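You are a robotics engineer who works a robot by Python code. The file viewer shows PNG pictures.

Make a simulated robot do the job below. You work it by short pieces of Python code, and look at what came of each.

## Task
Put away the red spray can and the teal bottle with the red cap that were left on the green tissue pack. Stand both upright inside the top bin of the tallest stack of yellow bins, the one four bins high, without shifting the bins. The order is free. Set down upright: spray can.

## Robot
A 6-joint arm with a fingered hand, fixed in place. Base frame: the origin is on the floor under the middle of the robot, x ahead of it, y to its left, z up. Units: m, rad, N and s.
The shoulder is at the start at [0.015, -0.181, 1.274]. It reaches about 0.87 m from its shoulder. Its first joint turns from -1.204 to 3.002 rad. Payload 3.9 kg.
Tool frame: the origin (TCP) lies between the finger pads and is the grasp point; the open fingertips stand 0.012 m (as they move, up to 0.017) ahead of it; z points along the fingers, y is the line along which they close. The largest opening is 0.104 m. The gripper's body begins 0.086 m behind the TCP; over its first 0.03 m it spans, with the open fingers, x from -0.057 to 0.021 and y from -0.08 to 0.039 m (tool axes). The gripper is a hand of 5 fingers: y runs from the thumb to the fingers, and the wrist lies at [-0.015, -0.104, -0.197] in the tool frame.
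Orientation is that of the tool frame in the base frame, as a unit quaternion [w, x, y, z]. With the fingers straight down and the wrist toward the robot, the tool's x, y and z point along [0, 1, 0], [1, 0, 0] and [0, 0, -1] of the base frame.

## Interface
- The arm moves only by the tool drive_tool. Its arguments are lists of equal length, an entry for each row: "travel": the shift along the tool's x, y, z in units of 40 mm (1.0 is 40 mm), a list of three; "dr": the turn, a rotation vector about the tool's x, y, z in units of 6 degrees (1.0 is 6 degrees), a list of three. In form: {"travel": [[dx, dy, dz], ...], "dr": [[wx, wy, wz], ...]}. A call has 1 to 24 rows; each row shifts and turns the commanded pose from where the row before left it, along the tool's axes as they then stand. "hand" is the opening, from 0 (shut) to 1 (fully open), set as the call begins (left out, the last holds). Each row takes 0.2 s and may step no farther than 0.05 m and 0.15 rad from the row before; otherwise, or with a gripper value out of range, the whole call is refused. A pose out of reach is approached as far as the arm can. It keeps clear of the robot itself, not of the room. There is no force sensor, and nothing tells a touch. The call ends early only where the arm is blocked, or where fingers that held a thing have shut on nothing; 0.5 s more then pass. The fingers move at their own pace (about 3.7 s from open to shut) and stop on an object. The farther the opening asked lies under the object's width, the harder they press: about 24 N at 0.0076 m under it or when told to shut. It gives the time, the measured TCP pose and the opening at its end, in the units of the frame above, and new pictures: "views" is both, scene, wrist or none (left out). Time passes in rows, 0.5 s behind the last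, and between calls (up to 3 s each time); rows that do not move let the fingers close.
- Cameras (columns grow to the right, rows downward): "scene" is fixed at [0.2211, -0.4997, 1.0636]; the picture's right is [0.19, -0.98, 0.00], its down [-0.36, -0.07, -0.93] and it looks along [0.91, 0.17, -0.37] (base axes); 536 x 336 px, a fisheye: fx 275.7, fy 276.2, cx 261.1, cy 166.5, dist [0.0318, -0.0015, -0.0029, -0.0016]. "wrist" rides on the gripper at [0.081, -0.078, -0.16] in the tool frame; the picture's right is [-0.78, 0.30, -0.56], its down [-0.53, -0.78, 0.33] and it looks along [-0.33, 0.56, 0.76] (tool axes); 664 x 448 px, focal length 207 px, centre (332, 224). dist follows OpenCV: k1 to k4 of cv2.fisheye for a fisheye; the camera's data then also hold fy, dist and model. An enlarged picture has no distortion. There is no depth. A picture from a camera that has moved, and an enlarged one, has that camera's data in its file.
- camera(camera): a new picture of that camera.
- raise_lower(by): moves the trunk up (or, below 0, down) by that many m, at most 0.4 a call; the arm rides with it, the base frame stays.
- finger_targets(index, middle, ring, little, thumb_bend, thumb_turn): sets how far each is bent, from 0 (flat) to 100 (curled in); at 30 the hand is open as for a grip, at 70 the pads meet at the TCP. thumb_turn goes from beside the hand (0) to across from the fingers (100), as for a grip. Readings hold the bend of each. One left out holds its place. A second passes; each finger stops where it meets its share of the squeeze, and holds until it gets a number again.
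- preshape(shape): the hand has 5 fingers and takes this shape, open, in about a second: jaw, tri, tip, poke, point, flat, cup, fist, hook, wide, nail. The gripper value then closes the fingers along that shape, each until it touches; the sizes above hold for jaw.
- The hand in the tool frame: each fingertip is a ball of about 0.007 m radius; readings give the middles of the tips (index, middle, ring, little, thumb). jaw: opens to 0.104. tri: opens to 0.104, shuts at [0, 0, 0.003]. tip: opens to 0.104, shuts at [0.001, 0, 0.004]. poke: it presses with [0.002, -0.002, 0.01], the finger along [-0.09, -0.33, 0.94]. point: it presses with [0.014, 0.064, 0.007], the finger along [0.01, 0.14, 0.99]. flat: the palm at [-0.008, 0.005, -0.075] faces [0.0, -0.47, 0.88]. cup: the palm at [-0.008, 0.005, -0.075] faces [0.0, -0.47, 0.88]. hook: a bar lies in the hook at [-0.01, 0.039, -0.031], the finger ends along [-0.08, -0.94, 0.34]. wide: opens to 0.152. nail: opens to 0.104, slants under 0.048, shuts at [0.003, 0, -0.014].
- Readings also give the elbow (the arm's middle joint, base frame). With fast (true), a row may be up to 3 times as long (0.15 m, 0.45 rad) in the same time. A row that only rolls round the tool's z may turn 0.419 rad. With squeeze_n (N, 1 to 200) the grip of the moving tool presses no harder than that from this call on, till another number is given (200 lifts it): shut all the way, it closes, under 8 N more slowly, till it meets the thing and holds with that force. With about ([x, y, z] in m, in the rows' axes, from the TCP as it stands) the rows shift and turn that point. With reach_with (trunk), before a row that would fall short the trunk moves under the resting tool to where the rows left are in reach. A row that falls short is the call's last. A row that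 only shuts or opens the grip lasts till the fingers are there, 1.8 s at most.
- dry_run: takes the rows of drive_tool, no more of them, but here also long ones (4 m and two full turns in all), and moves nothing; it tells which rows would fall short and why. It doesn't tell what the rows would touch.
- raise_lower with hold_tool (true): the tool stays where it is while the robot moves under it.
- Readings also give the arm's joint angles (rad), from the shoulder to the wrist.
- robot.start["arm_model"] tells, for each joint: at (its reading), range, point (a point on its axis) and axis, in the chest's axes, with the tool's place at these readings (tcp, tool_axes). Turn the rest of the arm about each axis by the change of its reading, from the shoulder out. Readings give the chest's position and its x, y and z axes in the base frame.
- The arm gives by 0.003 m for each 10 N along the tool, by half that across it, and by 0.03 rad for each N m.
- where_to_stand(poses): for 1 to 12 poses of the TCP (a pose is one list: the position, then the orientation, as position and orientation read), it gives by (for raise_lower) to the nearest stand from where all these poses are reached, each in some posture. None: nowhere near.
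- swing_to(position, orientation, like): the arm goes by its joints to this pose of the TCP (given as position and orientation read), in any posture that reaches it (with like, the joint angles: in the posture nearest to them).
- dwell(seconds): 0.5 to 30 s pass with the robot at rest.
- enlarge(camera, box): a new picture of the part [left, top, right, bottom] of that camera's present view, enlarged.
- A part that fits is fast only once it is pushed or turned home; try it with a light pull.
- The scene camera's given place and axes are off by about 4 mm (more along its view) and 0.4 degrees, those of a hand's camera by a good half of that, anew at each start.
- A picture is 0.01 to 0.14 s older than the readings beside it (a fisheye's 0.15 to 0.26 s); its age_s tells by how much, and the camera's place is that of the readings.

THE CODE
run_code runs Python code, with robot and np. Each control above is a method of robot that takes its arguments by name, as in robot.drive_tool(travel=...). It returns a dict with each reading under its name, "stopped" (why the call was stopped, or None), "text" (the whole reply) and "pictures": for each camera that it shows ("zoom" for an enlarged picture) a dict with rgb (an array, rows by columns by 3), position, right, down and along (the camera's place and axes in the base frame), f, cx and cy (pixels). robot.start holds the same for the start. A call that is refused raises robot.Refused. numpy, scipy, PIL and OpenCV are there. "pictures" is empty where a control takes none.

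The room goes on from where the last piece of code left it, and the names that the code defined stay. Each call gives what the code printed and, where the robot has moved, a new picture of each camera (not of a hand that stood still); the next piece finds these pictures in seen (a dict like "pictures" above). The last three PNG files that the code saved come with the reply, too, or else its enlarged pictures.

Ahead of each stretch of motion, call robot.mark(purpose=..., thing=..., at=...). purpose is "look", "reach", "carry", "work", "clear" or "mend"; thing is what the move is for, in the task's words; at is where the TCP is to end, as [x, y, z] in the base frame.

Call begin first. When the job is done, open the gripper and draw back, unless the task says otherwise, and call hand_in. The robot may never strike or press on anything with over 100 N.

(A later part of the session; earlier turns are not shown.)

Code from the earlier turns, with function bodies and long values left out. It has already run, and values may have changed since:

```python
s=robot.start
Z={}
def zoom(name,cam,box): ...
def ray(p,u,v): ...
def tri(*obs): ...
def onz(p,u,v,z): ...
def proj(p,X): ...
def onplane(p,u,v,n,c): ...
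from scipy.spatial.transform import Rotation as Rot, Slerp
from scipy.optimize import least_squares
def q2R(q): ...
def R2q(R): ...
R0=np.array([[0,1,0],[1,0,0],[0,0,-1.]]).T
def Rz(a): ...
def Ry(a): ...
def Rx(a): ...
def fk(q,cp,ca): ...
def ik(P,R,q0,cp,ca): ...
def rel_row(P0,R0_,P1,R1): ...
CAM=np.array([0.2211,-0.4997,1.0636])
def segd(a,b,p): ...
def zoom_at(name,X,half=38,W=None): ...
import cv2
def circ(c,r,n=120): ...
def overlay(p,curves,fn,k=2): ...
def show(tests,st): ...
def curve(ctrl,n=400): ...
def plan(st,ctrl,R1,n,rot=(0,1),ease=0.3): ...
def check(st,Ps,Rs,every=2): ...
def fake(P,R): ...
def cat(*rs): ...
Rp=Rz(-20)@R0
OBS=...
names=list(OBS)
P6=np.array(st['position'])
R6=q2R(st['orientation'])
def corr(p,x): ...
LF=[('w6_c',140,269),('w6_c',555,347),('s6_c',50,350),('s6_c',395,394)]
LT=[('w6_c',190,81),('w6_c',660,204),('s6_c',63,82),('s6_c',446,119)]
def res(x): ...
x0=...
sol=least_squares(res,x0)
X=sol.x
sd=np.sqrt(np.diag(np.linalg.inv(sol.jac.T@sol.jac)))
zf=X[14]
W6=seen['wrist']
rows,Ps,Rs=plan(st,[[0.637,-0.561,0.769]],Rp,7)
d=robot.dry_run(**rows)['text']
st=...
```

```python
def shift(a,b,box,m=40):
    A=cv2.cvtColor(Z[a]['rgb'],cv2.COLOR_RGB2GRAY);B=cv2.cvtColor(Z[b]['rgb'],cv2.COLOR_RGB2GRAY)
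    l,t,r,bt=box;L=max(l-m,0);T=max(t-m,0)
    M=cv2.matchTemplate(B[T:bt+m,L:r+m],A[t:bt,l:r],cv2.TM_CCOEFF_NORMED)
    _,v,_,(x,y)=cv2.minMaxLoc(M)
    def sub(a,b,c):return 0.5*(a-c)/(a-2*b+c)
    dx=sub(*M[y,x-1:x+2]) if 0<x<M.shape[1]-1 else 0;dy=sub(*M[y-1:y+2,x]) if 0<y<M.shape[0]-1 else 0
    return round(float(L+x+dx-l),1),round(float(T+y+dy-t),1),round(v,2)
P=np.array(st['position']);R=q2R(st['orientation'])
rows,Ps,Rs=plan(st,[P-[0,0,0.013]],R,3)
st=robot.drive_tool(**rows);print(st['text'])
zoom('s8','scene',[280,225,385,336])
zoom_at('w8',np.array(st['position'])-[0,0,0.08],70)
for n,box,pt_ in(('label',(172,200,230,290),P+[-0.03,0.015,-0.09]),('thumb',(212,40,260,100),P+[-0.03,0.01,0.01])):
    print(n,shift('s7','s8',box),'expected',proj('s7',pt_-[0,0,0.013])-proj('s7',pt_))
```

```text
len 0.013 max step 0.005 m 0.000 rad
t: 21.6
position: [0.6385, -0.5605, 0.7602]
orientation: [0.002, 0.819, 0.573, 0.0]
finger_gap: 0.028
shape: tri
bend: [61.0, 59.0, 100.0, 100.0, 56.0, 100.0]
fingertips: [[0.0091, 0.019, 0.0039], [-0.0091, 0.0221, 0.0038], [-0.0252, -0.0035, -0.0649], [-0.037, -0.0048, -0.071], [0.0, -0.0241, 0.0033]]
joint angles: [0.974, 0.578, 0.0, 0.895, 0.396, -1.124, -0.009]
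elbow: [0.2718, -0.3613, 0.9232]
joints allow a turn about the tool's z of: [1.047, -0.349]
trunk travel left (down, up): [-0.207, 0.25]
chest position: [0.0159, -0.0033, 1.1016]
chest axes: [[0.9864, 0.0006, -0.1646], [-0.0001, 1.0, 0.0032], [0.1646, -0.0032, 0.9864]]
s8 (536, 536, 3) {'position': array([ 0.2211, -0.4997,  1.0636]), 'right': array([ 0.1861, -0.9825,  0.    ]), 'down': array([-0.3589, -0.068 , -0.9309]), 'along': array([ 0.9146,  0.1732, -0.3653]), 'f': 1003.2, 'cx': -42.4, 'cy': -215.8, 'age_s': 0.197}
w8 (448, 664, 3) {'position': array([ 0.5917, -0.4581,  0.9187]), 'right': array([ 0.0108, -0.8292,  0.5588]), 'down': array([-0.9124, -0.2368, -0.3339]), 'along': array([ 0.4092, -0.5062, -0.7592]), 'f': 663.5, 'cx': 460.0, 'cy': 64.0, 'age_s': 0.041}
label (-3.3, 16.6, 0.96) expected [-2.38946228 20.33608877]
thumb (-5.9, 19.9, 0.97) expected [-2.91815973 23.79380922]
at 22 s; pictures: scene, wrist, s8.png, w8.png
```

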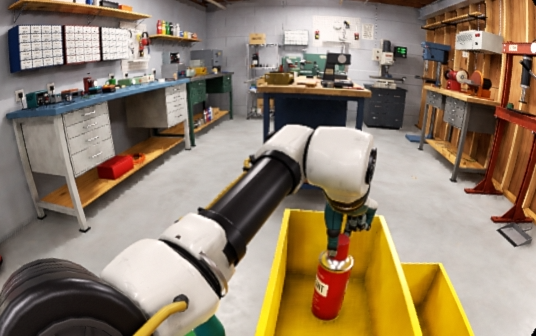

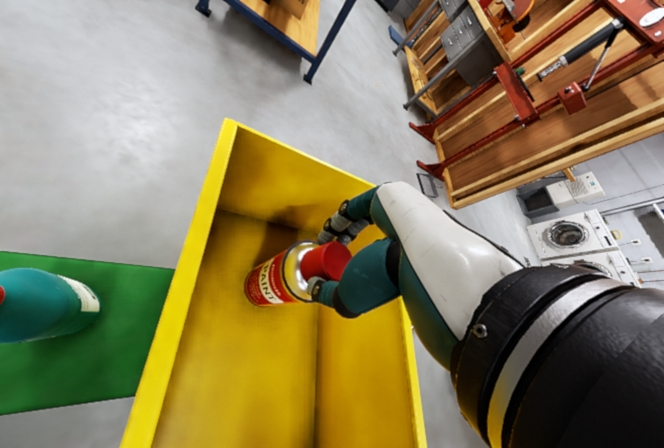

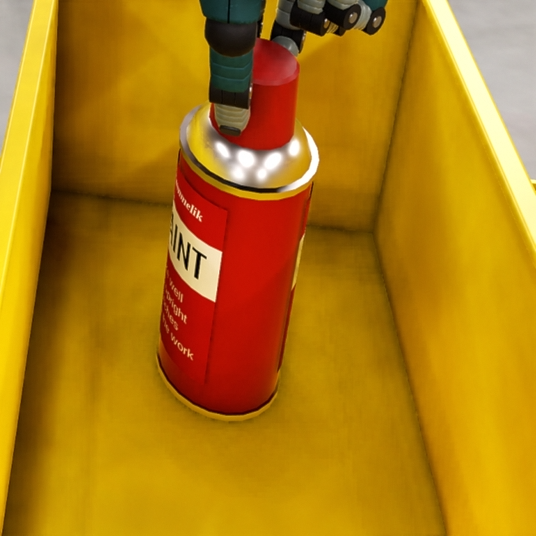

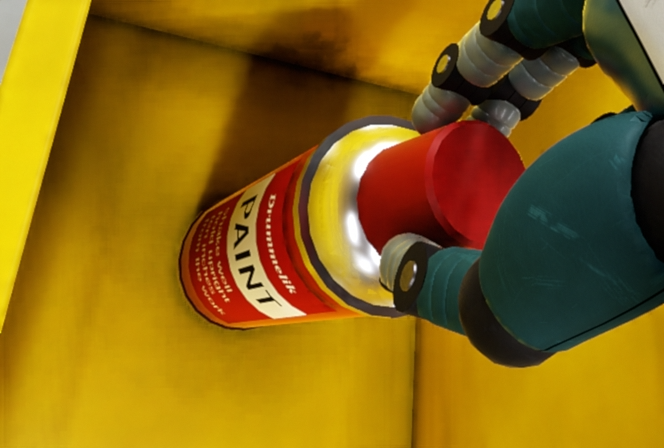

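```python
place_can=dict(st)
robot.mark(purpose='clear',thing='red spray can',at=[0.638,-0.56,0.81])
st=robot.drive_tool(travel=[[0,0,0]],dr=[[0,0,0]],hand=0.68);print(st['text'])
zoom('s9','scene',[280,225,385,336])
print(shift('s8','s9',(170,215,228,305)))
BOT=np.array([0.6012,-0.2948,0.585]);Rb=Rz(-12)@R0
P=np.array(st['position'])
rows,Ps,Rs=plan(st,[P+[0,0,0.07],[0.625,-0.5,0.85],[0.605,-0.33,0.85],[BOT[0],BOT[1],0.76],[BOT[0],BOT[1],0.622]],Rb,16,rot=(0.2,0.9))
check(st,Ps,Rs,1);print(robot.dry_run(**rows)['text'])
```

```text
t: 23.1
position: [0.6381, -0.5616, 0.7573]
orientation: [0.001, 0.819, 0.573, 0.0]
finger_gap: 0.0709
shape: tri
bend: [43.0, 43.0, 96.0, 97.0, 43.0, 99.0]
fingertips: [[0.0093, 0.0437, 0.0045], [-0.0081, 0.0426, 0.0041], [-0.0247, -0.0072, -0.0571], [-0.037, -0.0083, -0.063], [0.0001, -0.0439, 0.0031]]
joint angles: [0.97, 0.578, 0.0, 0.894, 0.396, -1.122, -0.009]
elbow: [0.2735, -0.3643, 0.9254]
joints allow a turn about the tool's z of: [1.047, -0.349]
trunk travel left (down, up): [-0.207, 0.25]
chest position: [0.016, -0.0043, 1.1008]
chest axes: [[0.9863, 0.0006, -0.1652], [0.0, 1.0, 0.0037], [0.1652, -0.0037, 0.9863]]
s9 (536, 536, 3) {'position': array([ 0.2211, -0.4997,  1.0636]), 'right': array([ 0.1861, -0.9825,  0.    ]), 'down': array([-0.3589, -0.068 , -0.9309]), 'along': array([ 0.9146,  0.1732, -0.3653]), 'f': 1003.2, 'cx': -42.4, 'cy': -215.8, 'age_s': 0.19}
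(-1.9, -0.6, 0.98)
len 0.495 max step 0.039 m 0.016 rad
0 [ 0.638 -0.562  0.764] [ 0.98  0.59  0.    0.89  0.41 -1.13 -0.01] 0.0 el [ 0.28 -0.36  0.93] wr [ 0.53 -0.54  0.96] 0.2
1 [ 0.638 -0.56   0.782] [ 0.98  0.59  0.    0.94  0.41 -1.18  0.  ] 0.0 el [ 0.28 -0.37  0.93] wr [ 0.53 -0.54  0.98] 0.19
2 [ 0.636 -0.552  0.81 ] [ 0.98  0.6   0.    1.03  0.4  -1.27  0.04] 0.0 el [ 0.28 -0.37  0.93] wr [ 0.53 -0.53  1.01] 0.19
3 [ 0.631 -0.527  0.834] [ 0.94  0.6   0.    1.19  0.39 -1.37  0.11] 0.0 el [ 0.27 -0.37  0.92] wr [ 0.53 -0.5   1.03] 0.19
4 [ 0.625 -0.49   0.844] [ 0.88  0.57  0.    1.36  0.36 -1.47  0.18] 0.0 el [ 0.26 -0.36  0.9 ] wr [ 0.52 -0.47  1.04] 0.2
5 [ 0.62  -0.451  0.847] [ 0.84  0.51  0.    1.49  0.32 -1.54  0.22] 0.0 el [ 0.26 -0.34  0.89] wr [ 0.52 -0.43  1.04] 0.22
6 [ 0.615 -0.411  0.846] [ 0.8   0.44  0.    1.58  0.26 -1.6   0.25] 0.0 el [ 0.26 -0.32  0.87] wr [ 0.51 -0.39  1.04] 0.24
7 [ 0.61  -0.373  0.838] [ 0.77  0.35  0.    1.66  0.18 -1.63  0.25] 0.0 el [ 0.26 -0.3   0.86] wr [ 0.51 -0.36  1.04] 0.26
8 [ 0.606 -0.339  0.82 ] [ 0.73  0.26  0.    1.7   0.09 -1.63  0.24] 0.0 el [ 0.25 -0.27  0.84] wr [ 0.5  -0.32  1.02] 0.29
9 [ 0.604 -0.316  0.788] [ 0.67  0.19  0.    1.69  0.03 -1.57  0.23] 0.0 el [ 0.24 -0.24  0.82] wr [ 0.5  -0.3   0.99] 0.31
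10 [ 0.602 -0.304  0.751] [ 0.61  0.15  0.    1.66  0.01 -1.47  0.22] 0.0 el [ 0.22 -0.23  0.81] wr [ 0.5  -0.29  0.95] 0.33
11 [ 0.602 -0.298  0.712] [ 0.56  0.14  0.    1.6  -0.   -1.36  0.21] 0.0 el [ 0.21 -0.23  0.8 ] wr [ 0.5  -0.29  0.91] 0.35
12 [ 0.601 -0.296  0.676] [ 0.53  0.12  0.    1.53 -0.01 -1.26  0.21] 0.0 el [ 0.2  -0.22  0.8 ] wr [ 0.5  -0.29  0.87] 0.36
13 [ 0.601 -0.295  0.647] [ 0.51  0.12  0.    1.46 -0.02 -1.17  0.21] 0.0 el [ 0.2  -0.22  0.8 ] wr [ 0.5  -0.29  0.84] 0.37
14 [ 0.601 -0.295  0.628] [ 0.51  0.11  0.    1.4  -0.02 -1.11  0.21] 0.0 el [ 0.19 -0.22  0.79] wr [ 0.5  -0.29  0.83] 0.37
15 [ 0.601 -0.295  0.622] [ 0.51  0.11  0.    1.39 -0.02 -1.09  0.21] 0.0 el [ 0.19 -0.22  0.79] wr [ 0.5  -0.29  0.82] 0.37
every row is in reach
fingertips at the last pose, as now bent (base frame): [[0.646, -0.295, 0.618], [0.641, -0.313, 0.618], [0.59, -0.318, 0.679], [0.586, -0.33, 0.685], [0.559, -0.286, 0.619]]
at 23 s; pictures: scene, wrist, s9.png
```

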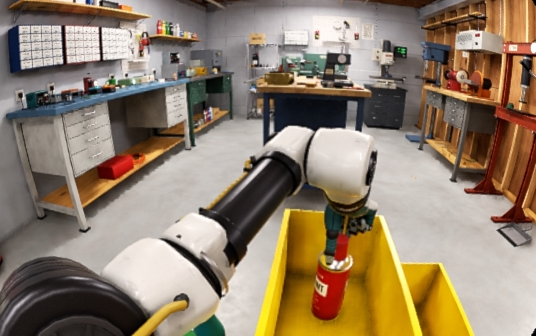

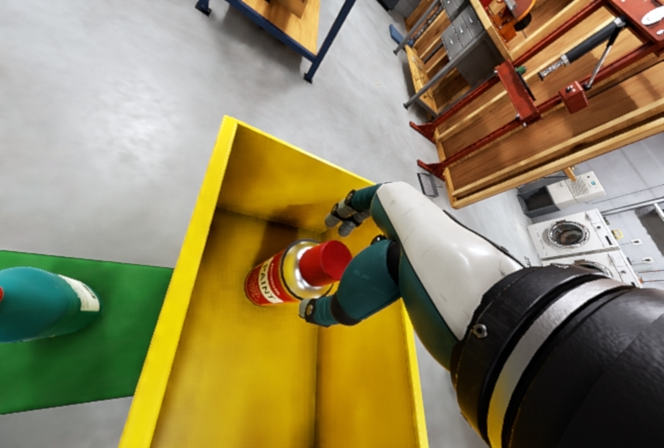

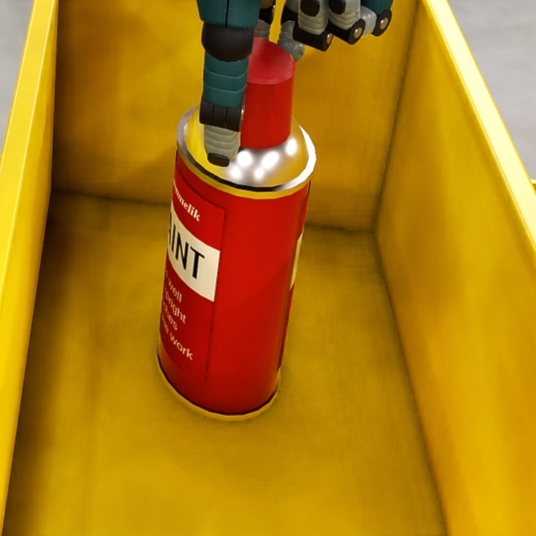

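```python
robot.mark(purpose='reach',thing='teal bottle with the red cap',at=[0.601,-0.295,0.571])
st=robot.drive_tool(**rows);print(st['text'])
zoom_at('w10',BOT-[0,0,0.03],75)
zoom('s10','scene',[150,280,260,336])
P=np.array(st['position']);R=q2R(st['orientation'])
overlay(corr('w10',X),[circ(BOT,0.016),circ(BOT-[0,0,0.028],0.017),circ(BOT-[0,0,0.1],0.04),circ(BOT-[0,0,0.265],0.039)]+[circ(P+R@np.array(t),0.007) for t in st['fingertips']],'ov1.png')
```

```text
t: 27.4
position: [0.6015, -0.2958, 0.6225]
orientation: [-0.001, 0.779, 0.627, 0.001]
finger_gap: 0.0709
shape: tri
bend: [43.0, 43.0, 95.0, 96.0, 43.0, 99.0]
fingertips: [[0.0093, 0.0437, 0.0045], [-0.0081, 0.0426, 0.0041], [-0.0246, -0.0075, -0.0561], [-0.0358, -0.0086, -0.0631], [0.0001, -0.0439, 0.0031]]
joint angles: [0.508, 0.105, 0.0, 1.381, -0.031, -1.087, 0.218]
elbow: [0.191, -0.2166, 0.7983]
joints allow a turn about the tool's z of: [1.745, -1.571]
trunk travel left (down, up): [-0.207, 0.25]
chest position: [0.0156, -0.0016, 1.1001]
chest axes: [[0.9863, 0.0004, -0.1647], [0.0, 1.0, 0.0023], [0.1647, -0.0023, 0.9863]]
w10 (448, 664, 3) {'position': array([ 0.5414, -0.1995,  0.7806]), 'right': array([ 0.1223, -0.8236,  0.5538]), 'down': array([-0.8726, -0.355 , -0.3354]), 'along': array([ 0.4729, -0.4422, -0.762 ]), 'f': 619.3, 'cx': 433.5, 'cy': 77.7, 'age_s': 0.028}
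s10 (536, 536, 3) {'position': array([ 0.2211, -0.4997,  1.0636]), 'right': array([ 0.1861, -0.9825,  0.    ]), 'down': array([-0.3589, -0.068 , -0.9309]), 'along': array([ 0.9146,  0.1732, -0.3653]), 'f': 1116.2, 'cx': 540.4, 'cy': -385.6, 'age_s': 0.185}
at 27 s; pictures: scene, wrist, w10.png, s10.png, ov1.png
```

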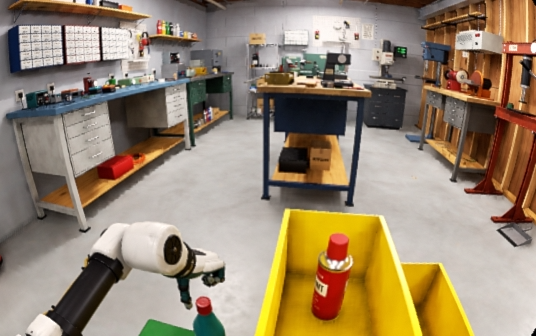

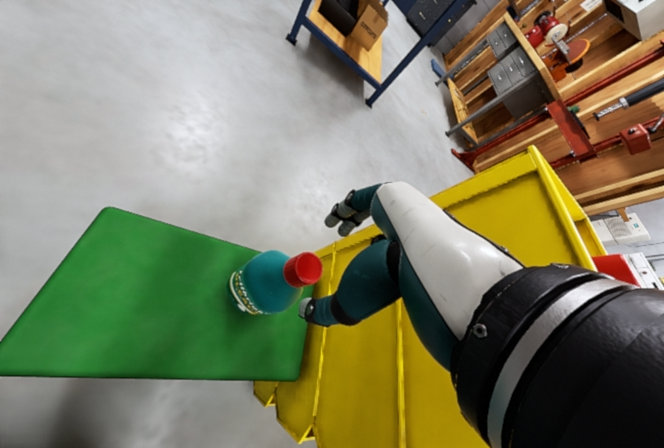

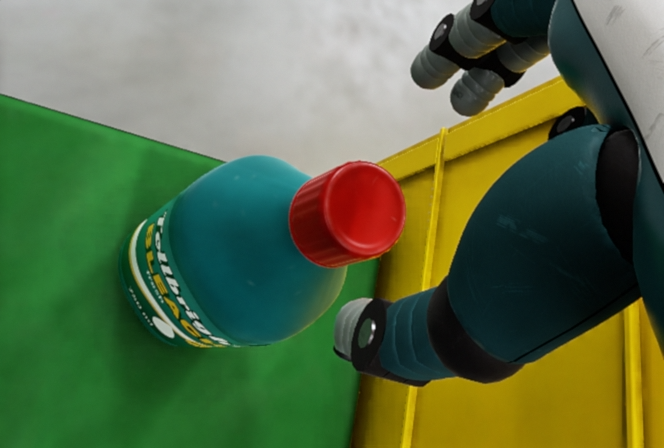

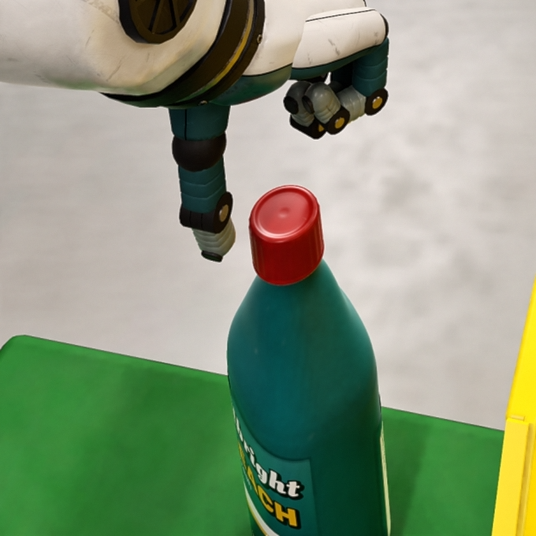

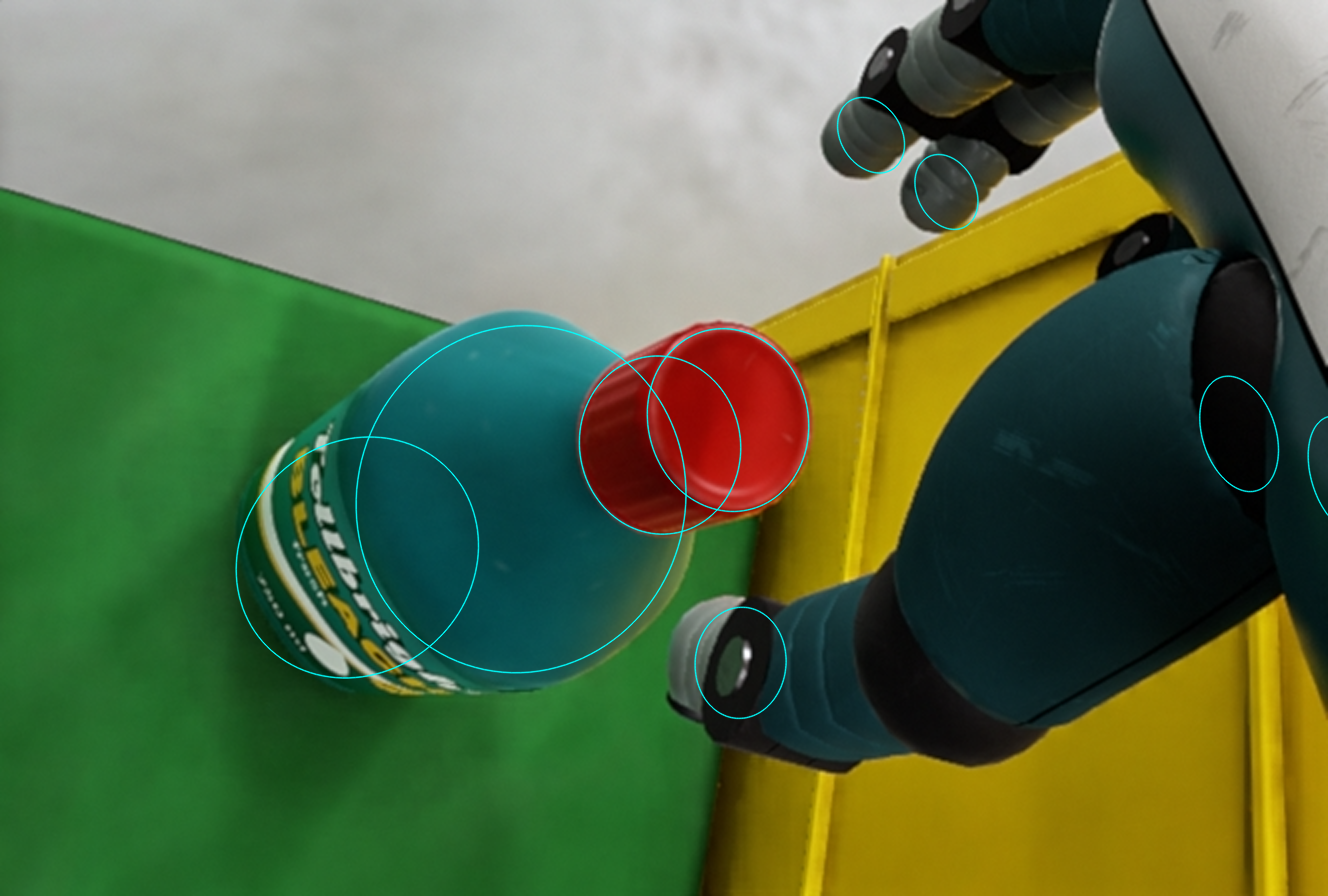

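```python
g=BOT+[0,0,-0.013]
robot.mark(purpose='reach',thing='teal bottle with the red cap',at=g.tolist())
rows,Ps,Rs=plan(st,[g],Rb,4)
st=robot.drive_tool(**rows);print(st['position'],st['stopped'])
if st['stopped'] is None and np.linalg.norm(np.array(st['position'])-g)<0.004:
    st=robot.drive_tool(travel=[[0,0,0]],dr=[[0,0,0]],hand=0.0);print(st['text'])
zoom('w11','wrist',[230,190,400,340])
zoom('s11','scene',[150,300,260,336])
```

```text
len 0.051 max step 0.016 m 0.002 rad
[0.6035, -0.2949, 0.5701] None
t: 31.1
position: [0.6037, -0.2949, 0.5704]
orientation: [-0.001, 0.776, 0.631, 0.001]
finger_gap: 0.0264
shape: tri
bend: [61.0, 60.0, 99.0, 100.0, 58.0, 100.0]
fingertips: [[0.0096, 0.0194, 0.0044], [-0.0086, 0.0198, 0.0043], [-0.0253, -0.0073, -0.061], [-0.0362, -0.008, -0.0664], [0.0005, -0.0225, 0.0034]]
joint angles: [0.515, 0.096, 0.0, 1.204, -0.038, -0.92, 0.216]
elbow: [0.1916, -0.2124, 0.797]
joints allow a turn about the tool's z of: [1.396, -1.222]
trunk travel left (down, up): [-0.207, 0.25]
chest position: [0.0157, -0.0016, 1.1001]
chest axes: [[0.9863, 0.0004, -0.1648], [0.0, 1.0, 0.0023], [0.1648, -0.0023, 0.9863]]
w11 (448, 664, 3) {'position': array([ 0.5422, -0.1999,  0.7305]), 'right': array([ 0.1309, -0.8225,  0.5535]), 'down': array([-0.8694, -0.3635, -0.3347]), 'along': array([ 0.4764, -0.4375, -0.7627]), 'f': 619.3, 'cx': 382.8, 'cy': 101.5, 'age_s': 0.043}
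s11 (536, 536, 3) {'position': array([ 0.2211, -0.4997,  1.0636]), 'right': array([ 0.1861, -0.9825,  0.    ]), 'down': array([-0.3589, -0.068 , -0.9309]), 'along': array([ 0.9146,  0.1732, -0.3653]), 'f': 1116.2, 'cx': 540.4, 'cy': -434.3, 'age_s': 0.167}
at 31 s; pictures: scene, wrist, w11.png, s11.png
```

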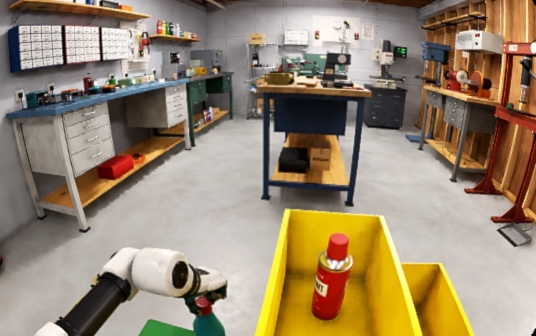

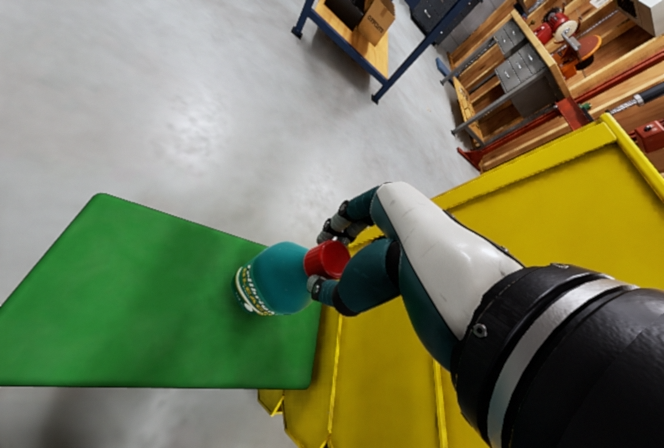

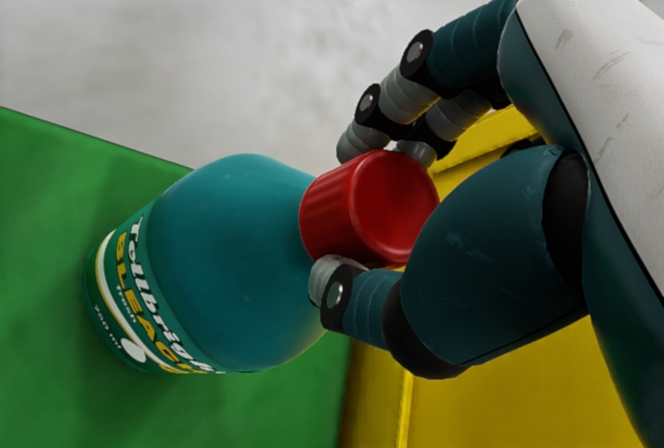

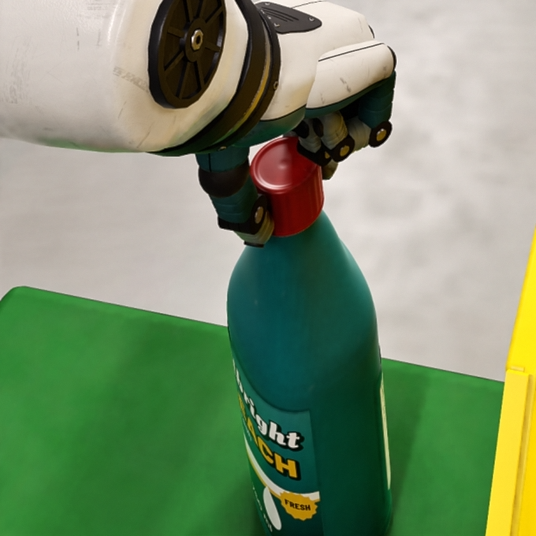

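```python
grip_bot=dict(st)
robot.mark(purpose='carry',thing='teal bottle with the red cap',at=[0.52,-0.562,0.825])
P=np.array(st['position']);R=q2R(st['orientation'])
rows,Ps,Rs=plan(st,[P+[0,0,0.03]],R,3)
Rq=Rz(-35)@R0
r2,Ps2,Rs2=plan(fake(Ps[-1],R),[[0.60,-0.30,0.85],[0.585,-0.33,1.06],[0.545,-0.47,1.06],[0.52,-0.562,1.06],[0.52,-0.562,1.0]],Rq,21,rot=(0.4,0.95))
check(st,Ps2,Rs2,1)
d=robot.dry_run(**cat(rows,r2))['text'];print(d)
if d.startswith('every'):
    st=robot.drive_tool(**rows);print(st['text'])
    zoom('w12','wrist',[230,190,400,340])
    zoom('s12','scene',[140,310,270,336])
    print('cap',shift('w11','w12',(305,175,400,250)),'label',shift('w11','w12',(105,260,150,340)))
```

```text
len 0.030 max step 0.012 m 0.000 rad
len 0.693 max step 0.042 m 0.045 rad
0 [ 0.604 -0.295  0.606] [ 0.51  0.11  0.    1.32 -0.01 -1.03  0.21] 0.0 el [ 0.2  -0.22  0.8 ] wr [ 0.5  -0.29  0.8 ] 0.38
1 [ 0.603 -0.295  0.621] [ 0.51  0.12  0.    1.37 -0.01 -1.08  0.2 ] 0.0 el [ 0.2  -0.22  0.8 ] wr [ 0.5  -0.29  0.82] 0.37
2 [ 0.603 -0.296  0.646] [ 0.52  0.13  0.    1.44  0.   -1.16  0.2 ] 0.0 el [ 0.2  -0.22  0.8 ] wr [ 0.5  -0.29  0.84] 0.37
3 [ 0.602 -0.297  0.678] [ 0.54  0.14  0.    1.52  0.01 -1.26  0.2 ] 0.0 el [ 0.2  -0.22  0.8 ] wr [ 0.5  -0.29  0.88] 0.36
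4 [ 0.601 -0.298  0.716] [ 0.57  0.15  0.    1.61  0.03 -1.37  0.2 ] 0.0 el [ 0.21 -0.23  0.8 ] wr [ 0.5  -0.29  0.91] 0.34
5 [ 0.6   -0.3    0.757] [ 0.61  0.17  0.    1.68  0.04 -1.49  0.2 ] 0.0 el [ 0.22 -0.23  0.81] wr [ 0.49 -0.29  0.95] 0.33
6 [ 0.599 -0.303  0.799] [ 0.67  0.19  0.    1.74  0.06 -1.61  0.19] 0.0 el [ 0.24 -0.24  0.82] wr [ 0.49 -0.3   1.  ] 0.31
7 [ 0.597 -0.307  0.841] [ 0.74  0.21  0.    1.78  0.09 -1.72  0.19] 0.0 el [ 0.26 -0.25  0.84] wr [ 0.49 -0.3   1.04] 0.3
8 [ 0.595 -0.311  0.883] [ 0.83  0.22  0.    1.8   0.1  -1.82  0.19] 0.0 el [ 0.28 -0.25  0.86] wr [ 0.49 -0.3   1.08] 0.29
9 [ 0.592 -0.318  0.924] [ 0.92  0.23  0.    1.8   0.09 -1.92  0.21] 0.0 el [ 0.3  -0.25  0.88] wr [ 0.49 -0.31  1.12] 0.28
10 [ 0.588 -0.328  0.965] [ 1.02  0.25  0.    1.78  0.07 -2.    0.22] 0.0 el [ 0.32 -0.26  0.9 ] wr [ 0.48 -0.31  1.16] 0.28
11 [ 0.583 -0.344  1.004] [ 1.09  0.28  0.    1.74  0.07 -2.01  0.23] 0.017 el [ 0.33 -0.27  0.93] wr [ 0.49 -0.32  1.19] 0.27
12 [ 0.575 -0.369  1.036] [ 1.16  0.35  0.    1.69  0.1  -2.01  0.24] 0.03 el [ 0.33 -0.29  0.95] wr [ 0.48 -0.35  1.22] 0.25
13 [ 0.564 -0.405  1.054] [ 1.19  0.46  0.    1.66  0.19 -2.01  0.26] 0.033 el [ 0.33 -0.33  0.97] wr [ 0.47 -0.39  1.23] 0.21
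14 [ 0.552 -0.445  1.06 ] [ 1.18  0.59  0.    1.66  0.3  -2.01  0.31] 0.026 el [ 0.31 -0.36  0.97] wr [ 0.46 -0.42  1.24] 0.17
15 [ 0.541 -0.485  1.06 ] [ 1.17  0.69  0.    1.64  0.37 -2.01  0.33] 0.015 el [ 0.29 -0.39  0.98] wr [ 0.44 -0.45  1.25] 0.14
16 [ 0.531 -0.521  1.056] [ 1.18  0.75  0.    1.59  0.4  -2.01  0.33] 0.002 el [ 0.28 -0.41  0.99] wr [ 0.43 -0.48  1.25] 0.12
17 [ 0.524 -0.549  1.042] [ 1.12  0.83  0.    1.57  0.46 -1.95  0.36] 0.0 el [ 0.26 -0.42  0.99] wr [ 0.43 -0.5   1.24] 0.09
18 [ 0.521 -0.56   1.02 ] [ 1.03  0.89  0.    1.59  0.53 -1.88  0.41] 0.0 el [ 0.23 -0.44  0.98] wr [ 0.43 -0.51  1.22] 0.08
19 [ 0.52  -0.562  1.005] [ 0.96  0.93  0.    1.61  0.57 -1.83  0.45] 0.0 el [ 0.22 -0.44  0.98] wr [ 0.43 -0.51  1.2 ] 0.07
20 [ 0.52  -0.562  1.   ] [ 0.94  0.93  0.    1.62  0.58 -1.82  0.46] 0.0 el [ 0.22 -0.44  0.97] wr [ 0.43 -0.51  1.2 ] 0.07
would fall short: row 15, 16, 17 (row 15: joint 5 at its end (1 is at the shoulder); short by 0.04 m and 0.035 rad; another posture of the arm reaches the last pose; with reach_with the robot looks for a place from which the rows are in reach)
fingertips at the last pose, as now bent (base frame): [[0.537, -0.563, 0.998], [0.528, -0.578, 0.998], [0.496, -0.576, 1.063], [0.489, -0.584, 1.068], [0.498, -0.546, 0.999]]
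at 31 s; pictures: scene, wrist
```

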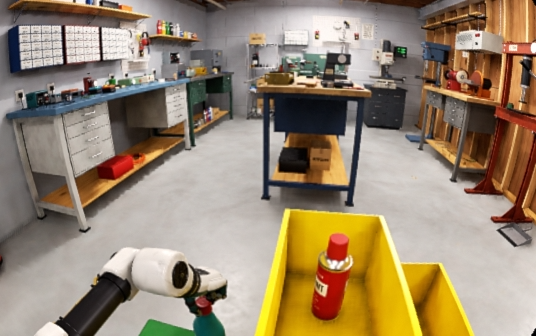

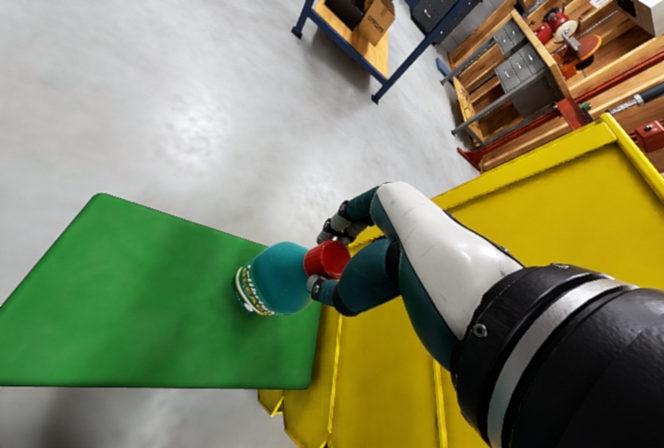

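```python
for nm,ch in(('now',st),('start',s)):
    print(nm)
    for yaw in (-12,-35,-60):
        show([(str(yaw)+str(P_),P_,Rz(yaw)@R0) for P_ in([0.6,-0.39,1.045],[0.65,-0.39,1.045],[0.58,-0.5,1.045],[0.53,-0.55,1.02],[0.53,-0.55,0.92],[0.53,-0.55,0.825])],ch)
```

```text
now
-12[0.6, -0.39, 1.045] [ 1.25  0.42  0.    1.57  0.28 -2.01  0.11] 0.006 [ 0.34 -0.31  0.98] [ 0.5  -0.38  1.24] 0.231
-12[0.65, -0.39, 1.045] [ 1.37  0.34  0.    1.31  0.17 -1.88  0.04] 0.0 [ 0.36 -0.29  1.01] [ 0.54 -0.38  1.24] 0.258
-12[0.58, -0.5, 1.045] [ 1.27  0.68  0.    1.42  0.51 -1.9   0.03] 0.0 [ 0.3  -0.39  1.  ] [ 0.47 -0.49  1.24] 0.146
-12[0.53, -0.55, 1.02] [ 1.04  0.96  0.    1.54  0.83 -1.78  0.12] 0.0 [ 0.22 -0.45  1.  ] [ 0.42 -0.54  1.22] 0.056
-12[0.53, -0.55, 0.92] [ 0.64  1.1   0.    1.63  0.96 -1.45  0.24] 0.0 [ 0.15 -0.47  0.97] [ 0.42 -0.54  1.12] 0.048
-12[0.53, -0.55, 0.825] [ 0.44  1.04  0.    1.6   0.9  -1.23  0.24] 0.0 [ 0.13 -0.46  0.94] [ 0.42 -0.54  1.02] 0.093
-35[0.6, -0.39, 1.045] [ 1.28  0.29  0.    1.5  -0.12 -2.01  0.3 ] 0.008 [ 0.35 -0.27  0.98] [ 0.51 -0.34  1.24] 0.272
-35[0.65, -0.39, 1.045] [ 1.38  0.24  0.    1.26 -0.17 -1.88  0.31] 0.0 [ 0.37 -0.26  1.01] [ 0.56 -0.34  1.24] 0.288
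-35[0.58, -0.5, 1.045] [ 1.27  0.57  0.    1.42  0.15 -1.94  0.27] 0.0 [ 0.32 -0.36  1.  ] [ 0.49 -0.45  1.24] 0.182
-35[0.53, -0.55, 1.02] [ 1.06  0.84  0.    1.58  0.47 -1.89  0.39] 0.0 [ 0.25 -0.42  0.98] [ 0.44 -0.5   1.22] 0.095
-35[0.53, -0.55, 0.92] [ 0.7   0.94  0.    1.67  0.59 -1.64  0.58] 0.0 [ 0.18 -0.45  0.94] [ 0.44 -0.5   1.12] 0.085
-35[0.53, -0.55, 0.825] [ 0.49  0.9   0.    1.64  0.53 -1.41  0.63] 0.0 [ 0.15 -0.44  0.91] [ 0.44 -0.5   1.02] 0.123
-60[0.6, -0.39, 1.045] [ 1.33  0.18  0.    1.33 -0.48 -2.01  0.58] 0.01 [ 0.37 -0.24  0.99] [ 0.54 -0.31  1.24] 0.305
-60[0.65, -0.39, 1.045] [ 1.44  0.16  0.    1.08 -0.47 -1.89  0.65] 0.0 [ 0.38 -0.23  1.03] [ 0.58 -0.31  1.24] 0.314
-60[0.58, -0.5, 1.045] [ 1.33  0.44  0.    1.29 -0.23 -1.96  0.53] 0.0 [ 0.34 -0.32  1.  ] [ 0.51 -0.42  1.24] 0.222
-60[0.53, -0.55, 1.02] [ 1.15  0.66  0.    1.47  0.02 -1.99  0.59] 0.0 [ 0.29 -0.38  0.97] [ 0.46 -0.47  1.22] 0.151
-60[0.53, -0.55, 0.92] [ 0.84  0.72  0.    1.58  0.15 -1.84  0.78] 0.0 [ 0.24 -0.4   0.92] [ 0.46 -0.47  1.12] 0.144
-60[0.53, -0.55, 0.825] [ 0.63  0.7   0.    1.55  0.15 -1.64  0.89] 0.0 [ 0.2  -0.39  0.88] [ 0.46 -0.47  1.02] 0.169
start
-12[0.6, -0.39, 1.045] [ 0.77  0.37  0.    1.48  0.24 -1.61  0.13] 0.0 [ 0.25 -0.3   1.07] [ 0.49 -0.38  1.24] 0.198
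-12[0.65, -0.39, 1.045] [ 0.94  0.3   0.    1.19  0.17 -1.48  0.07] 0.0 [ 0.28 -0.28  1.11] [ 0.54 -0.38  1.24] 0.232
-12[0.58, -0.5, 1.045] [ 0.78  0.62  0.    1.34  0.49 -1.49  0.04] 0.0 [ 0.22 -0.37  1.1 ] [ 0.47 -0.49  1.24] 0.127
-12[0.53, -0.55, 1.02] [ 0.57  0.84  0.    1.42  0.72 -1.38  0.08] 0.0 [ 0.16 -0.43  1.1 ] [ 0.42 -0.54  1.22] 0.079
-12[0.53, -0.55, 0.92] [ 0.46  0.75  0.    1.29  0.67 -1.16  0.02] 0.0 [ 0.15 -0.41  1.07] [ 0.42 -0.54  1.12] 0.055
-12[0.53, -0.55, 0.825] [ 0.48  0.63  0.    1.04  0.63 -0.94 -0.12] 0.0 [ 0.16 -0.38  1.05] [ 0.42 -0.54  1.02] 0.075
-35[0.6, -0.39, 1.045] [ 0.8   0.26  0.    1.43 -0.1  -1.64  0.44] 0.0 [ 0.26 -0.27  1.07] [ 0.51 -0.34  1.24] 0.236
-35[0.65, -0.39, 1.045] [ 0.95  0.21  0.    1.13 -0.15 -1.49  0.44] 0.0 [ 0.29 -0.25  1.11] [ 0.56 -0.34  1.24] 0.262
-35[0.58, -0.5, 1.045] [ 0.79  0.52  0.    1.33  0.15 -1.54  0.4 ] 0.0 [ 0.24 -0.35  1.09] [ 0.49 -0.45  1.24] 0.155
-35[0.53, -0.55, 1.02] [ 0.59  0.73  0.    1.45  0.38 -1.48  0.46] 0.0 [ 0.17 -0.4   1.08] [ 0.44 -0.5   1.22] 0.09
-35[0.53, -0.55, 0.92] [ 0.47  0.65  0.    1.32  0.31 -1.24  0.47] 0.0 [ 0.16 -0.38  1.05] [ 0.44 -0.5   1.12] 0.083
-35[0.53, -0.55, 0.825] [ 0.46  0.55  0.    1.07  0.24 -0.98  0.44] 0.0 [ 0.16 -0.35  1.03] [ 0.44 -0.5   1.02] 0.105
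-60[0.6, -0.39, 1.045] [ 0.88  0.16  0.    1.26 -0.41 -1.7   0.8 ] 0.0 [ 0.28 -0.24  1.08] [ 0.53 -0.31  1.24] 0.272
-60[0.65, -0.39, 1.045] [ 1.04  0.14  0.    0.93 -0.44 -1.55  0.86] 0.0 [ 0.31 -0.23  1.13] [ 0.58 -0.31  1.24] 0.295
-60[0.58, -0.5, 1.045] [ 0.87  0.4   0.    1.2  -0.19 -1.62  0.75] 0.0 [ 0.26 -0.31  1.1 ] [ 0.51 -0.42  1.24] 0.195
-60[0.53, -0.55, 1.02] [ 0.68  0.58  0.    1.35  0.01 -1.61  0.78] 0.0 [ 0.21 -0.36  1.08] [ 0.46 -0.47  1.22] 0.128
-60[0.53, -0.55, 0.92] [ 0.56  0.53  0.    1.22 -0.03 -1.38  0.86] 0.0 [ 0.19 -0.35  1.04] [ 0.46 -0.47  1.12] 0.126
-60[0.53, -0.55, 0.825] [ 0.54  0.46  0.    0.96 -0.11 -1.1   0.92] 0.0 [ 0.19 -0.33  1.03] [ 0.46 -0.47  1.02] 0.144
at 31 s; pictures: none, as the robot has not moved
```

```python
P=np.array(st['position']);R=q2R(st['orientation'])
rows,Ps,Rs=plan(st,[P+[0,0,0.03]],R,3)
Rq=Rz(-42)@R0
ctrl=[[0.61,-0.30,0.85],[0.66,-0.33,1.055],[0.61,-0.46,1.05],[0.55,-0.555,1.05],[0.53,-0.562,0.99]]
r2,Ps2,Rs2=plan(fake(Ps[-1],R),ctrl,Rq,21,rot=(0.4,1))
check(st,Ps2,Rs2,1)
d=robot.dry_run(**cat(rows,r2))['text'];print(d)
if d.startswith('every'):
    st=robot.drive_tool(**rows);print(st['text'])
    zoom('w12','wrist',[230,190,400,340])
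    zoom('s12','scene',[140,310,270,336])
    print('cap',shift('w11','w12',(305,175,400,250)),'label',shift('w11','w12',(105,260,150,340)))
```

```text
len 0.030 max step 0.012 m 0.000 rad
len 0.704 max step 0.043 m 0.053 rad
0 [ 0.604 -0.295  0.606] [ 0.51  0.11  0.    1.32 -0.01 -1.03  0.21] 0.0 el [ 0.2  -0.22  0.8 ] wr [ 0.5  -0.29  0.8 ] 0.38
1 [ 0.604 -0.295  0.621] [ 0.52  0.12  0.    1.37 -0.01 -1.08  0.2 ] 0.0 el [ 0.2  -0.22  0.8 ] wr [ 0.5  -0.29  0.82] 0.37
2 [ 0.605 -0.296  0.646] [ 0.53  0.12  0.    1.43  0.   -1.16  0.2 ] 0.0 el [ 0.2  -0.22  0.8 ] wr [ 0.5  -0.29  0.84] 0.37
3 [ 0.606 -0.297  0.679] [ 0.55  0.14  0.    1.51  0.01 -1.26  0.2 ] 0.0 el [ 0.21 -0.22  0.8 ] wr [ 0.5  -0.29  0.88] 0.36
4 [ 0.608 -0.298  0.718] [ 0.59  0.15  0.    1.58  0.02 -1.37  0.19] 0.0 el [ 0.22 -0.23  0.81] wr [ 0.5  -0.29  0.91] 0.34
5 [ 0.611 -0.301  0.759] [ 0.65  0.16  0.    1.63  0.04 -1.48  0.19] 0.0 el [ 0.23 -0.23  0.82] wr [ 0.51 -0.29  0.96] 0.33
6 [ 0.615 -0.303  0.802] [ 0.72  0.17  0.    1.67  0.05 -1.59  0.18] 0.0 el [ 0.25 -0.24  0.83] wr [ 0.51 -0.3   1.  ] 0.32
7 [ 0.619 -0.307  0.844] [ 0.81  0.19  0.    1.68  0.07 -1.68  0.17] 0.0 el [ 0.27 -0.24  0.85] wr [ 0.51 -0.3   1.04] 0.31
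8 [ 0.624 -0.312  0.887] [ 0.9   0.2   0.    1.67  0.07 -1.77  0.17] 0.0 el [ 0.3  -0.24  0.87] wr [ 0.52 -0.3   1.08] 0.3
9 [ 0.629 -0.319  0.929] [ 1.01  0.2   0.    1.62  0.04 -1.84  0.19] 0.0 el [ 0.32 -0.24  0.9 ] wr [ 0.52 -0.31  1.13] 0.3
10 [ 0.635 -0.33   0.97 ] [ 1.12  0.2   0.    1.56  0.   -1.88  0.2 ] 0.0 el [ 0.34 -0.24  0.93] wr [ 0.53 -0.31  1.17] 0.3
11 [ 0.64  -0.347  1.008] [ 1.23  0.22  0.    1.47 -0.02 -1.91  0.2 ] 0.0 el [ 0.35 -0.25  0.97] wr [ 0.54 -0.32  1.21] 0.29
12 [ 0.637 -0.377  1.038] [ 1.32  0.27  0.    1.4  -0.02 -1.93  0.2 ] 0.0 el [ 0.36 -0.27  0.99] wr [ 0.54 -0.35  1.24] 0.28
13 [ 0.625 -0.416  1.05 ] [ 1.34  0.35  0.    1.37  0.02 -1.93  0.21] 0.0 el [ 0.35 -0.29  1.  ] wr [ 0.52 -0.38  1.25] 0.25
14 [ 0.607 -0.455  1.051] [ 1.33  0.45  0.    1.38  0.07 -1.94  0.23] 0.0 el [ 0.34 -0.32  1.  ] wr [ 0.51 -0.42  1.25] 0.22
15 [ 0.587 -0.492  1.05 ] [ 1.3   0.54  0.    1.4   0.13 -1.94  0.25] 0.0 el [ 0.33 -0.35  1.  ] wr [ 0.49 -0.45  1.25] 0.19
16 [ 0.567 -0.524  1.043] [ 1.25  0.63  0.    1.42  0.2  -1.93  0.29] 0.0 el [ 0.31 -0.37  1.  ] wr [ 0.47 -0.47  1.24] 0.16
17 [ 0.549 -0.547  1.028] [ 1.17  0.72  0.    1.47  0.28 -1.9   0.35] 0.0 el [ 0.28 -0.4   0.99] wr [ 0.46 -0.49  1.23] 0.13
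18 [ 0.538 -0.558  1.009] [ 1.07  0.79  0.    1.52  0.36 -1.88  0.43] 0.0 el [ 0.26 -0.41  0.97] wr [ 0.45 -0.5   1.21] 0.11
19 [ 0.532 -0.561  0.995] [ 1.    0.83  0.    1.56  0.4  -1.85  0.48] 0.0 el [ 0.24 -0.42  0.97] wr [ 0.44 -0.5   1.19] 0.1
20 [ 0.53  -0.562  0.99 ] [ 0.98  0.84  0.    1.57  0.41 -1.84  0.5 ] 0.0 el [ 0.24 -0.42  0.96] wr [ 0.44 -0.5   1.19] 0.1
every row is in reach
fingertips at the last pose, as now bent (base frame): [[0.547, -0.566, 0.988], [0.536, -0.58, 0.988], [0.505, -0.573, 1.053], [0.497, -0.581, 1.058], [0.51, -0.544, 0.989]]
t: 32.2
position: [0.6005, -0.2943, 0.6014]
orientation: [-0.001, 0.776, 0.631, 0.001]
finger_gap: 0.023
shape: tri
bend: [62.0, 60.0, 100.0, 100.0, 58.0, 100.0]
fingertips: [[0.0088, 0.0176, 0.0037], [-0.0081, 0.0204, 0.0043], [-0.0245, -0.0048, -0.0648], [-0.0368, -0.0055, -0.0713], [0.0002, -0.0236, 0.0032]]
joint angles: [0.504, 0.101, 0.0, 1.319, -0.03, -1.025, 0.211]
elbow: [0.1923, -0.2154, 0.7944]
joints allow a turn about the tool's z of: [1.571, -1.396]
trunk travel left (down, up): [-0.207, 0.25]
chest position: [0.0165, -0.0033, 1.1017]
chest axes: [[0.9862, 0.0005, -0.1657], [0.0, 1.0, 0.0028], [0.1657, -0.0028, 0.9862]]
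w12 (448, 664, 3) {'position': array([ 0.5418, -0.1993,  0.7603]), 'right': array([ 0.1311, -0.8219,  0.5544]), 'down': array([-0.869 , -0.3643, -0.3347]), 'along': array([ 0.4771, -0.4379, -0.7619]), 'f': 619.3, 'cx': 382.8, 'cy': 101.5, 'age_s': 0.038}
s12 (536, 536, 3) {'position': array([ 0.2211, -0.4997,  1.0636]), 'right': array([ 0.1861, -0.9825,  0.    ]), 'down': array([-0.3589, -0.068 , -0.9309]), 'along': array([ 0.9146,  0.1732, -0.3653]), 'f': 939.0, 'cx': 501.5, 'cy': -348.7, 'age_s': 0.195}
cap (-1.7, 2.4, 0.96) label (-0.3, 2.9, 0.82)
at 32 s; pictures: scene, wrist, w12.png, s12.png
```

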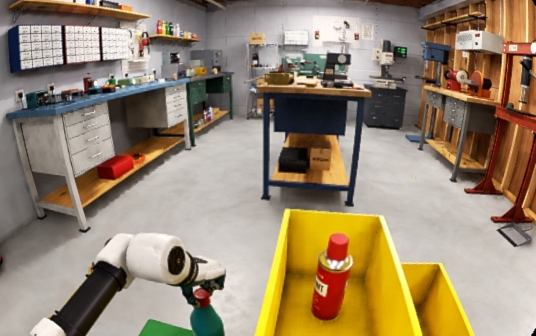

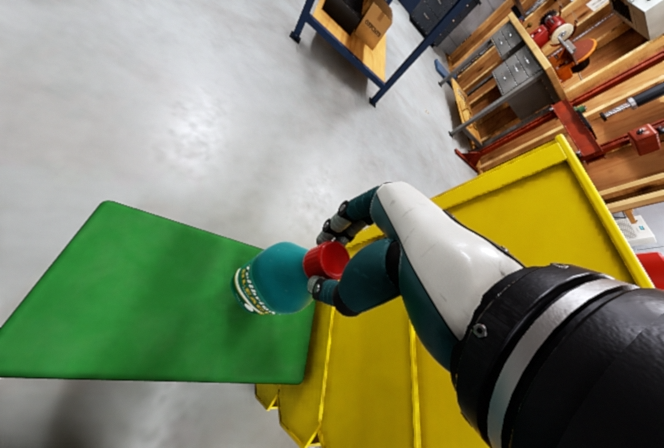

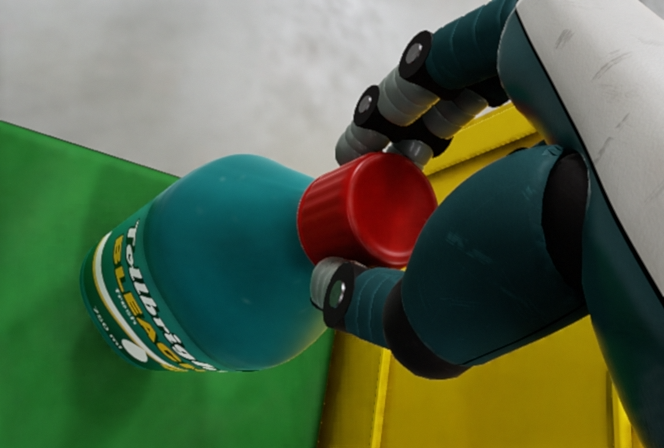

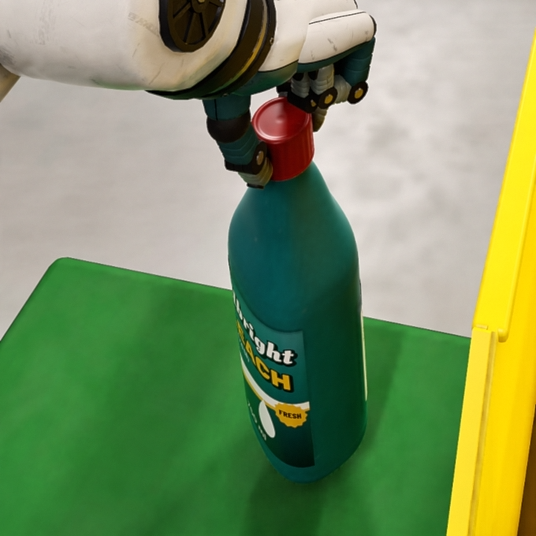

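```python
st=robot.dwell(seconds=0.8);print(st['finger_gap'],st['fingertips'])
zoom('w13','wrist',[230,190,400,340])
sh=shift('w12','w13',(305,175,400,250));print(sh)
r2,Ps2,Rs2=plan(st,ctrl,Rq,24,rot=(0.4,1))
d=robot.dry_run(**r2)['text'];print(d)
if d.startswith('every') and np.hypot(*sh[:2])<0.6:
    st=robot.drive_tool(**r2);print(st['text'])
    zoom('w14','wrist',[230,190,400,340])
    print('cap',shift('w13','w14',(305,175,400,250)),'label',shift('w13','w14',(105,260,150,340)))
    zoom('s14','scene',[230,150,480,336])
```

```text
0.023 [[0.0088, 0.0176, 0.0037], [-0.0081, 0.0204, 0.0043], [-0.0245, -0.0048, -0.0648], [-0.0368, -0.0055, -0.0713], [0.0012, -0.0233, 0.0026]]
w13 (448, 664, 3) {'position': array([ 0.542 , -0.1994,  0.7604]), 'right': array([ 0.1308, -0.8219,  0.5544]), 'down': array([-0.869 , -0.3642, -0.335 ]), 'along': array([ 0.4773, -0.438 , -0.7618]), 'f': 619.3, 'cx': 382.8, 'cy': 101.5, 'age_s': 0.034}
(-0.4, -1.2, 0.99)
len 0.703 max step 0.037 m 0.047 rad
every row is in reach
fingertips at the last pose, as now bent (base frame): [[0.549, -0.565, 0.986], [0.539, -0.579, 0.987], [0.509, -0.575, 1.055], [0.501, -0.584, 1.061], [0.514, -0.544, 0.987]]
at 33 s; pictures: scene, wrist, w13.png
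```

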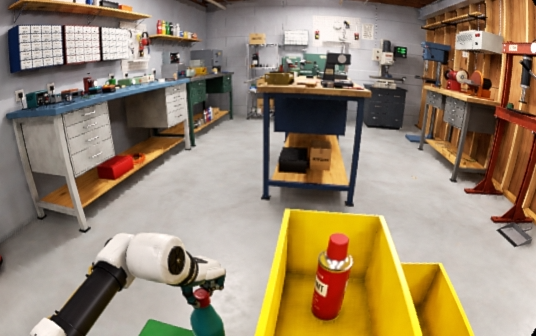

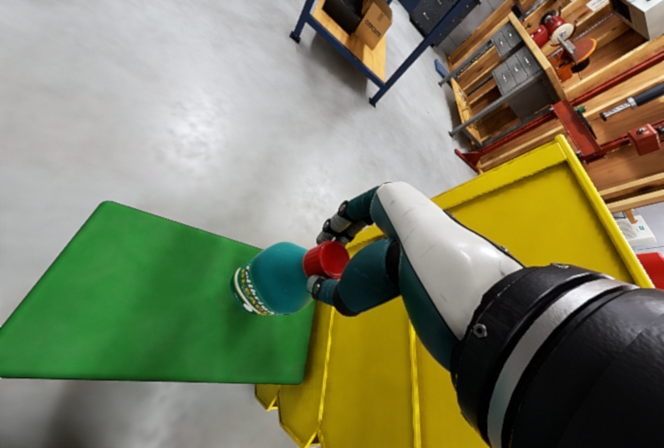

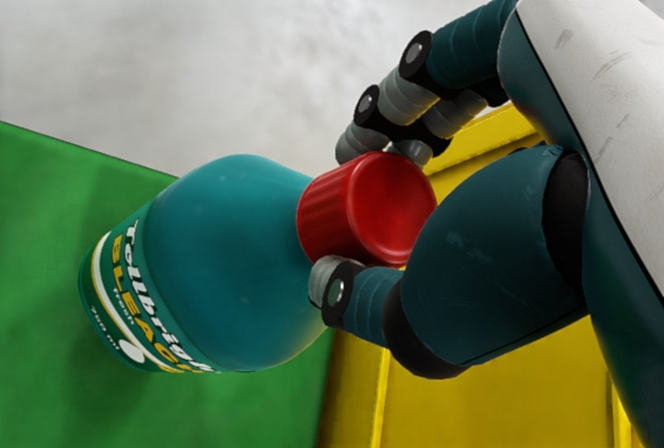

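```python
print('thumb',shift('w12','w13',(315,265,360,320)))
robot.mark(purpose='carry',thing='teal bottle with the red cap',at=[0.522,-0.562,0.825])
st=robot.drive_tool(**r2);print(st['text'])
zoom('w14','wrist',[230,190,400,340])
print('cap',shift('w13','w14',(305,175,400,250)),'label',shift('w13','w14',(105,260,150,340)))
zoom('s14','scene',[230,150,480,336])
```

```text
thumb (-1.3, -1.5, 0.98)
t: 38.9
position: [0.5296, -0.5602, 0.991]
orientation: [0.001, 0.914, 0.407, -0.001]
finger_gap: 0.0222
shape: tri
bend: [61.0, 61.0, 100.0, 100.0, 58.0, 100.0]
fingertips: [[0.0088, 0.0176, 0.0037], [-0.0099, 0.0189, 0.0035], [-0.0245, -0.0048, -0.0648], [-0.0368, -0.0055, -0.0713], [0.0012, -0.0233, 0.0026]]
joint angles: [0.984, 0.819, 0.0, 1.592, 0.384, -1.869, 0.501]
elbow: [0.2431, -0.4251, 0.9612]
joints allow a turn about the tool's z of: [0.698, -1.396]
trunk travel left (down, up): [-0.207, 0.25]
chest position: [0.0172, -0.0066, 1.1013]
chest axes: [[0.9862, 0.0008, -0.1656], [0.0, 1.0, 0.0048], [0.1656, -0.0047, 0.9862]]
w14 (448, 664, 3) {'position': array([ 0.5253, -0.4476,  1.1496]), 'right': array([-0.2988, -0.7751,  0.5567]), 'down': array([-0.9356,  0.1229, -0.331 ]), 'along': array([ 0.1881, -0.6197, -0.762 ]), 'f': 619.3, 'cx': 382.8, 'cy': 101.5, 'age_s': 0.038}
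cap (-0.2, 0.0, 0.89) label (-2.2, -3.8, 0.86)
s14 (536, 536, 3) {'position': array([ 0.2211, -0.4997,  1.0636]), 'right': array([ 0.1861, -0.9825,  0.    ]), 'down': array([-0.3589, -0.068 , -0.9309]), 'along': array([ 0.9146,  0.1732, -0.3653]), 'f': 410.8, 'cx': 52.4, 'cy': 96.2, 'age_s': 0.195}
at 39 s; pictures: scene, wrist, w14.png, s14.png
```

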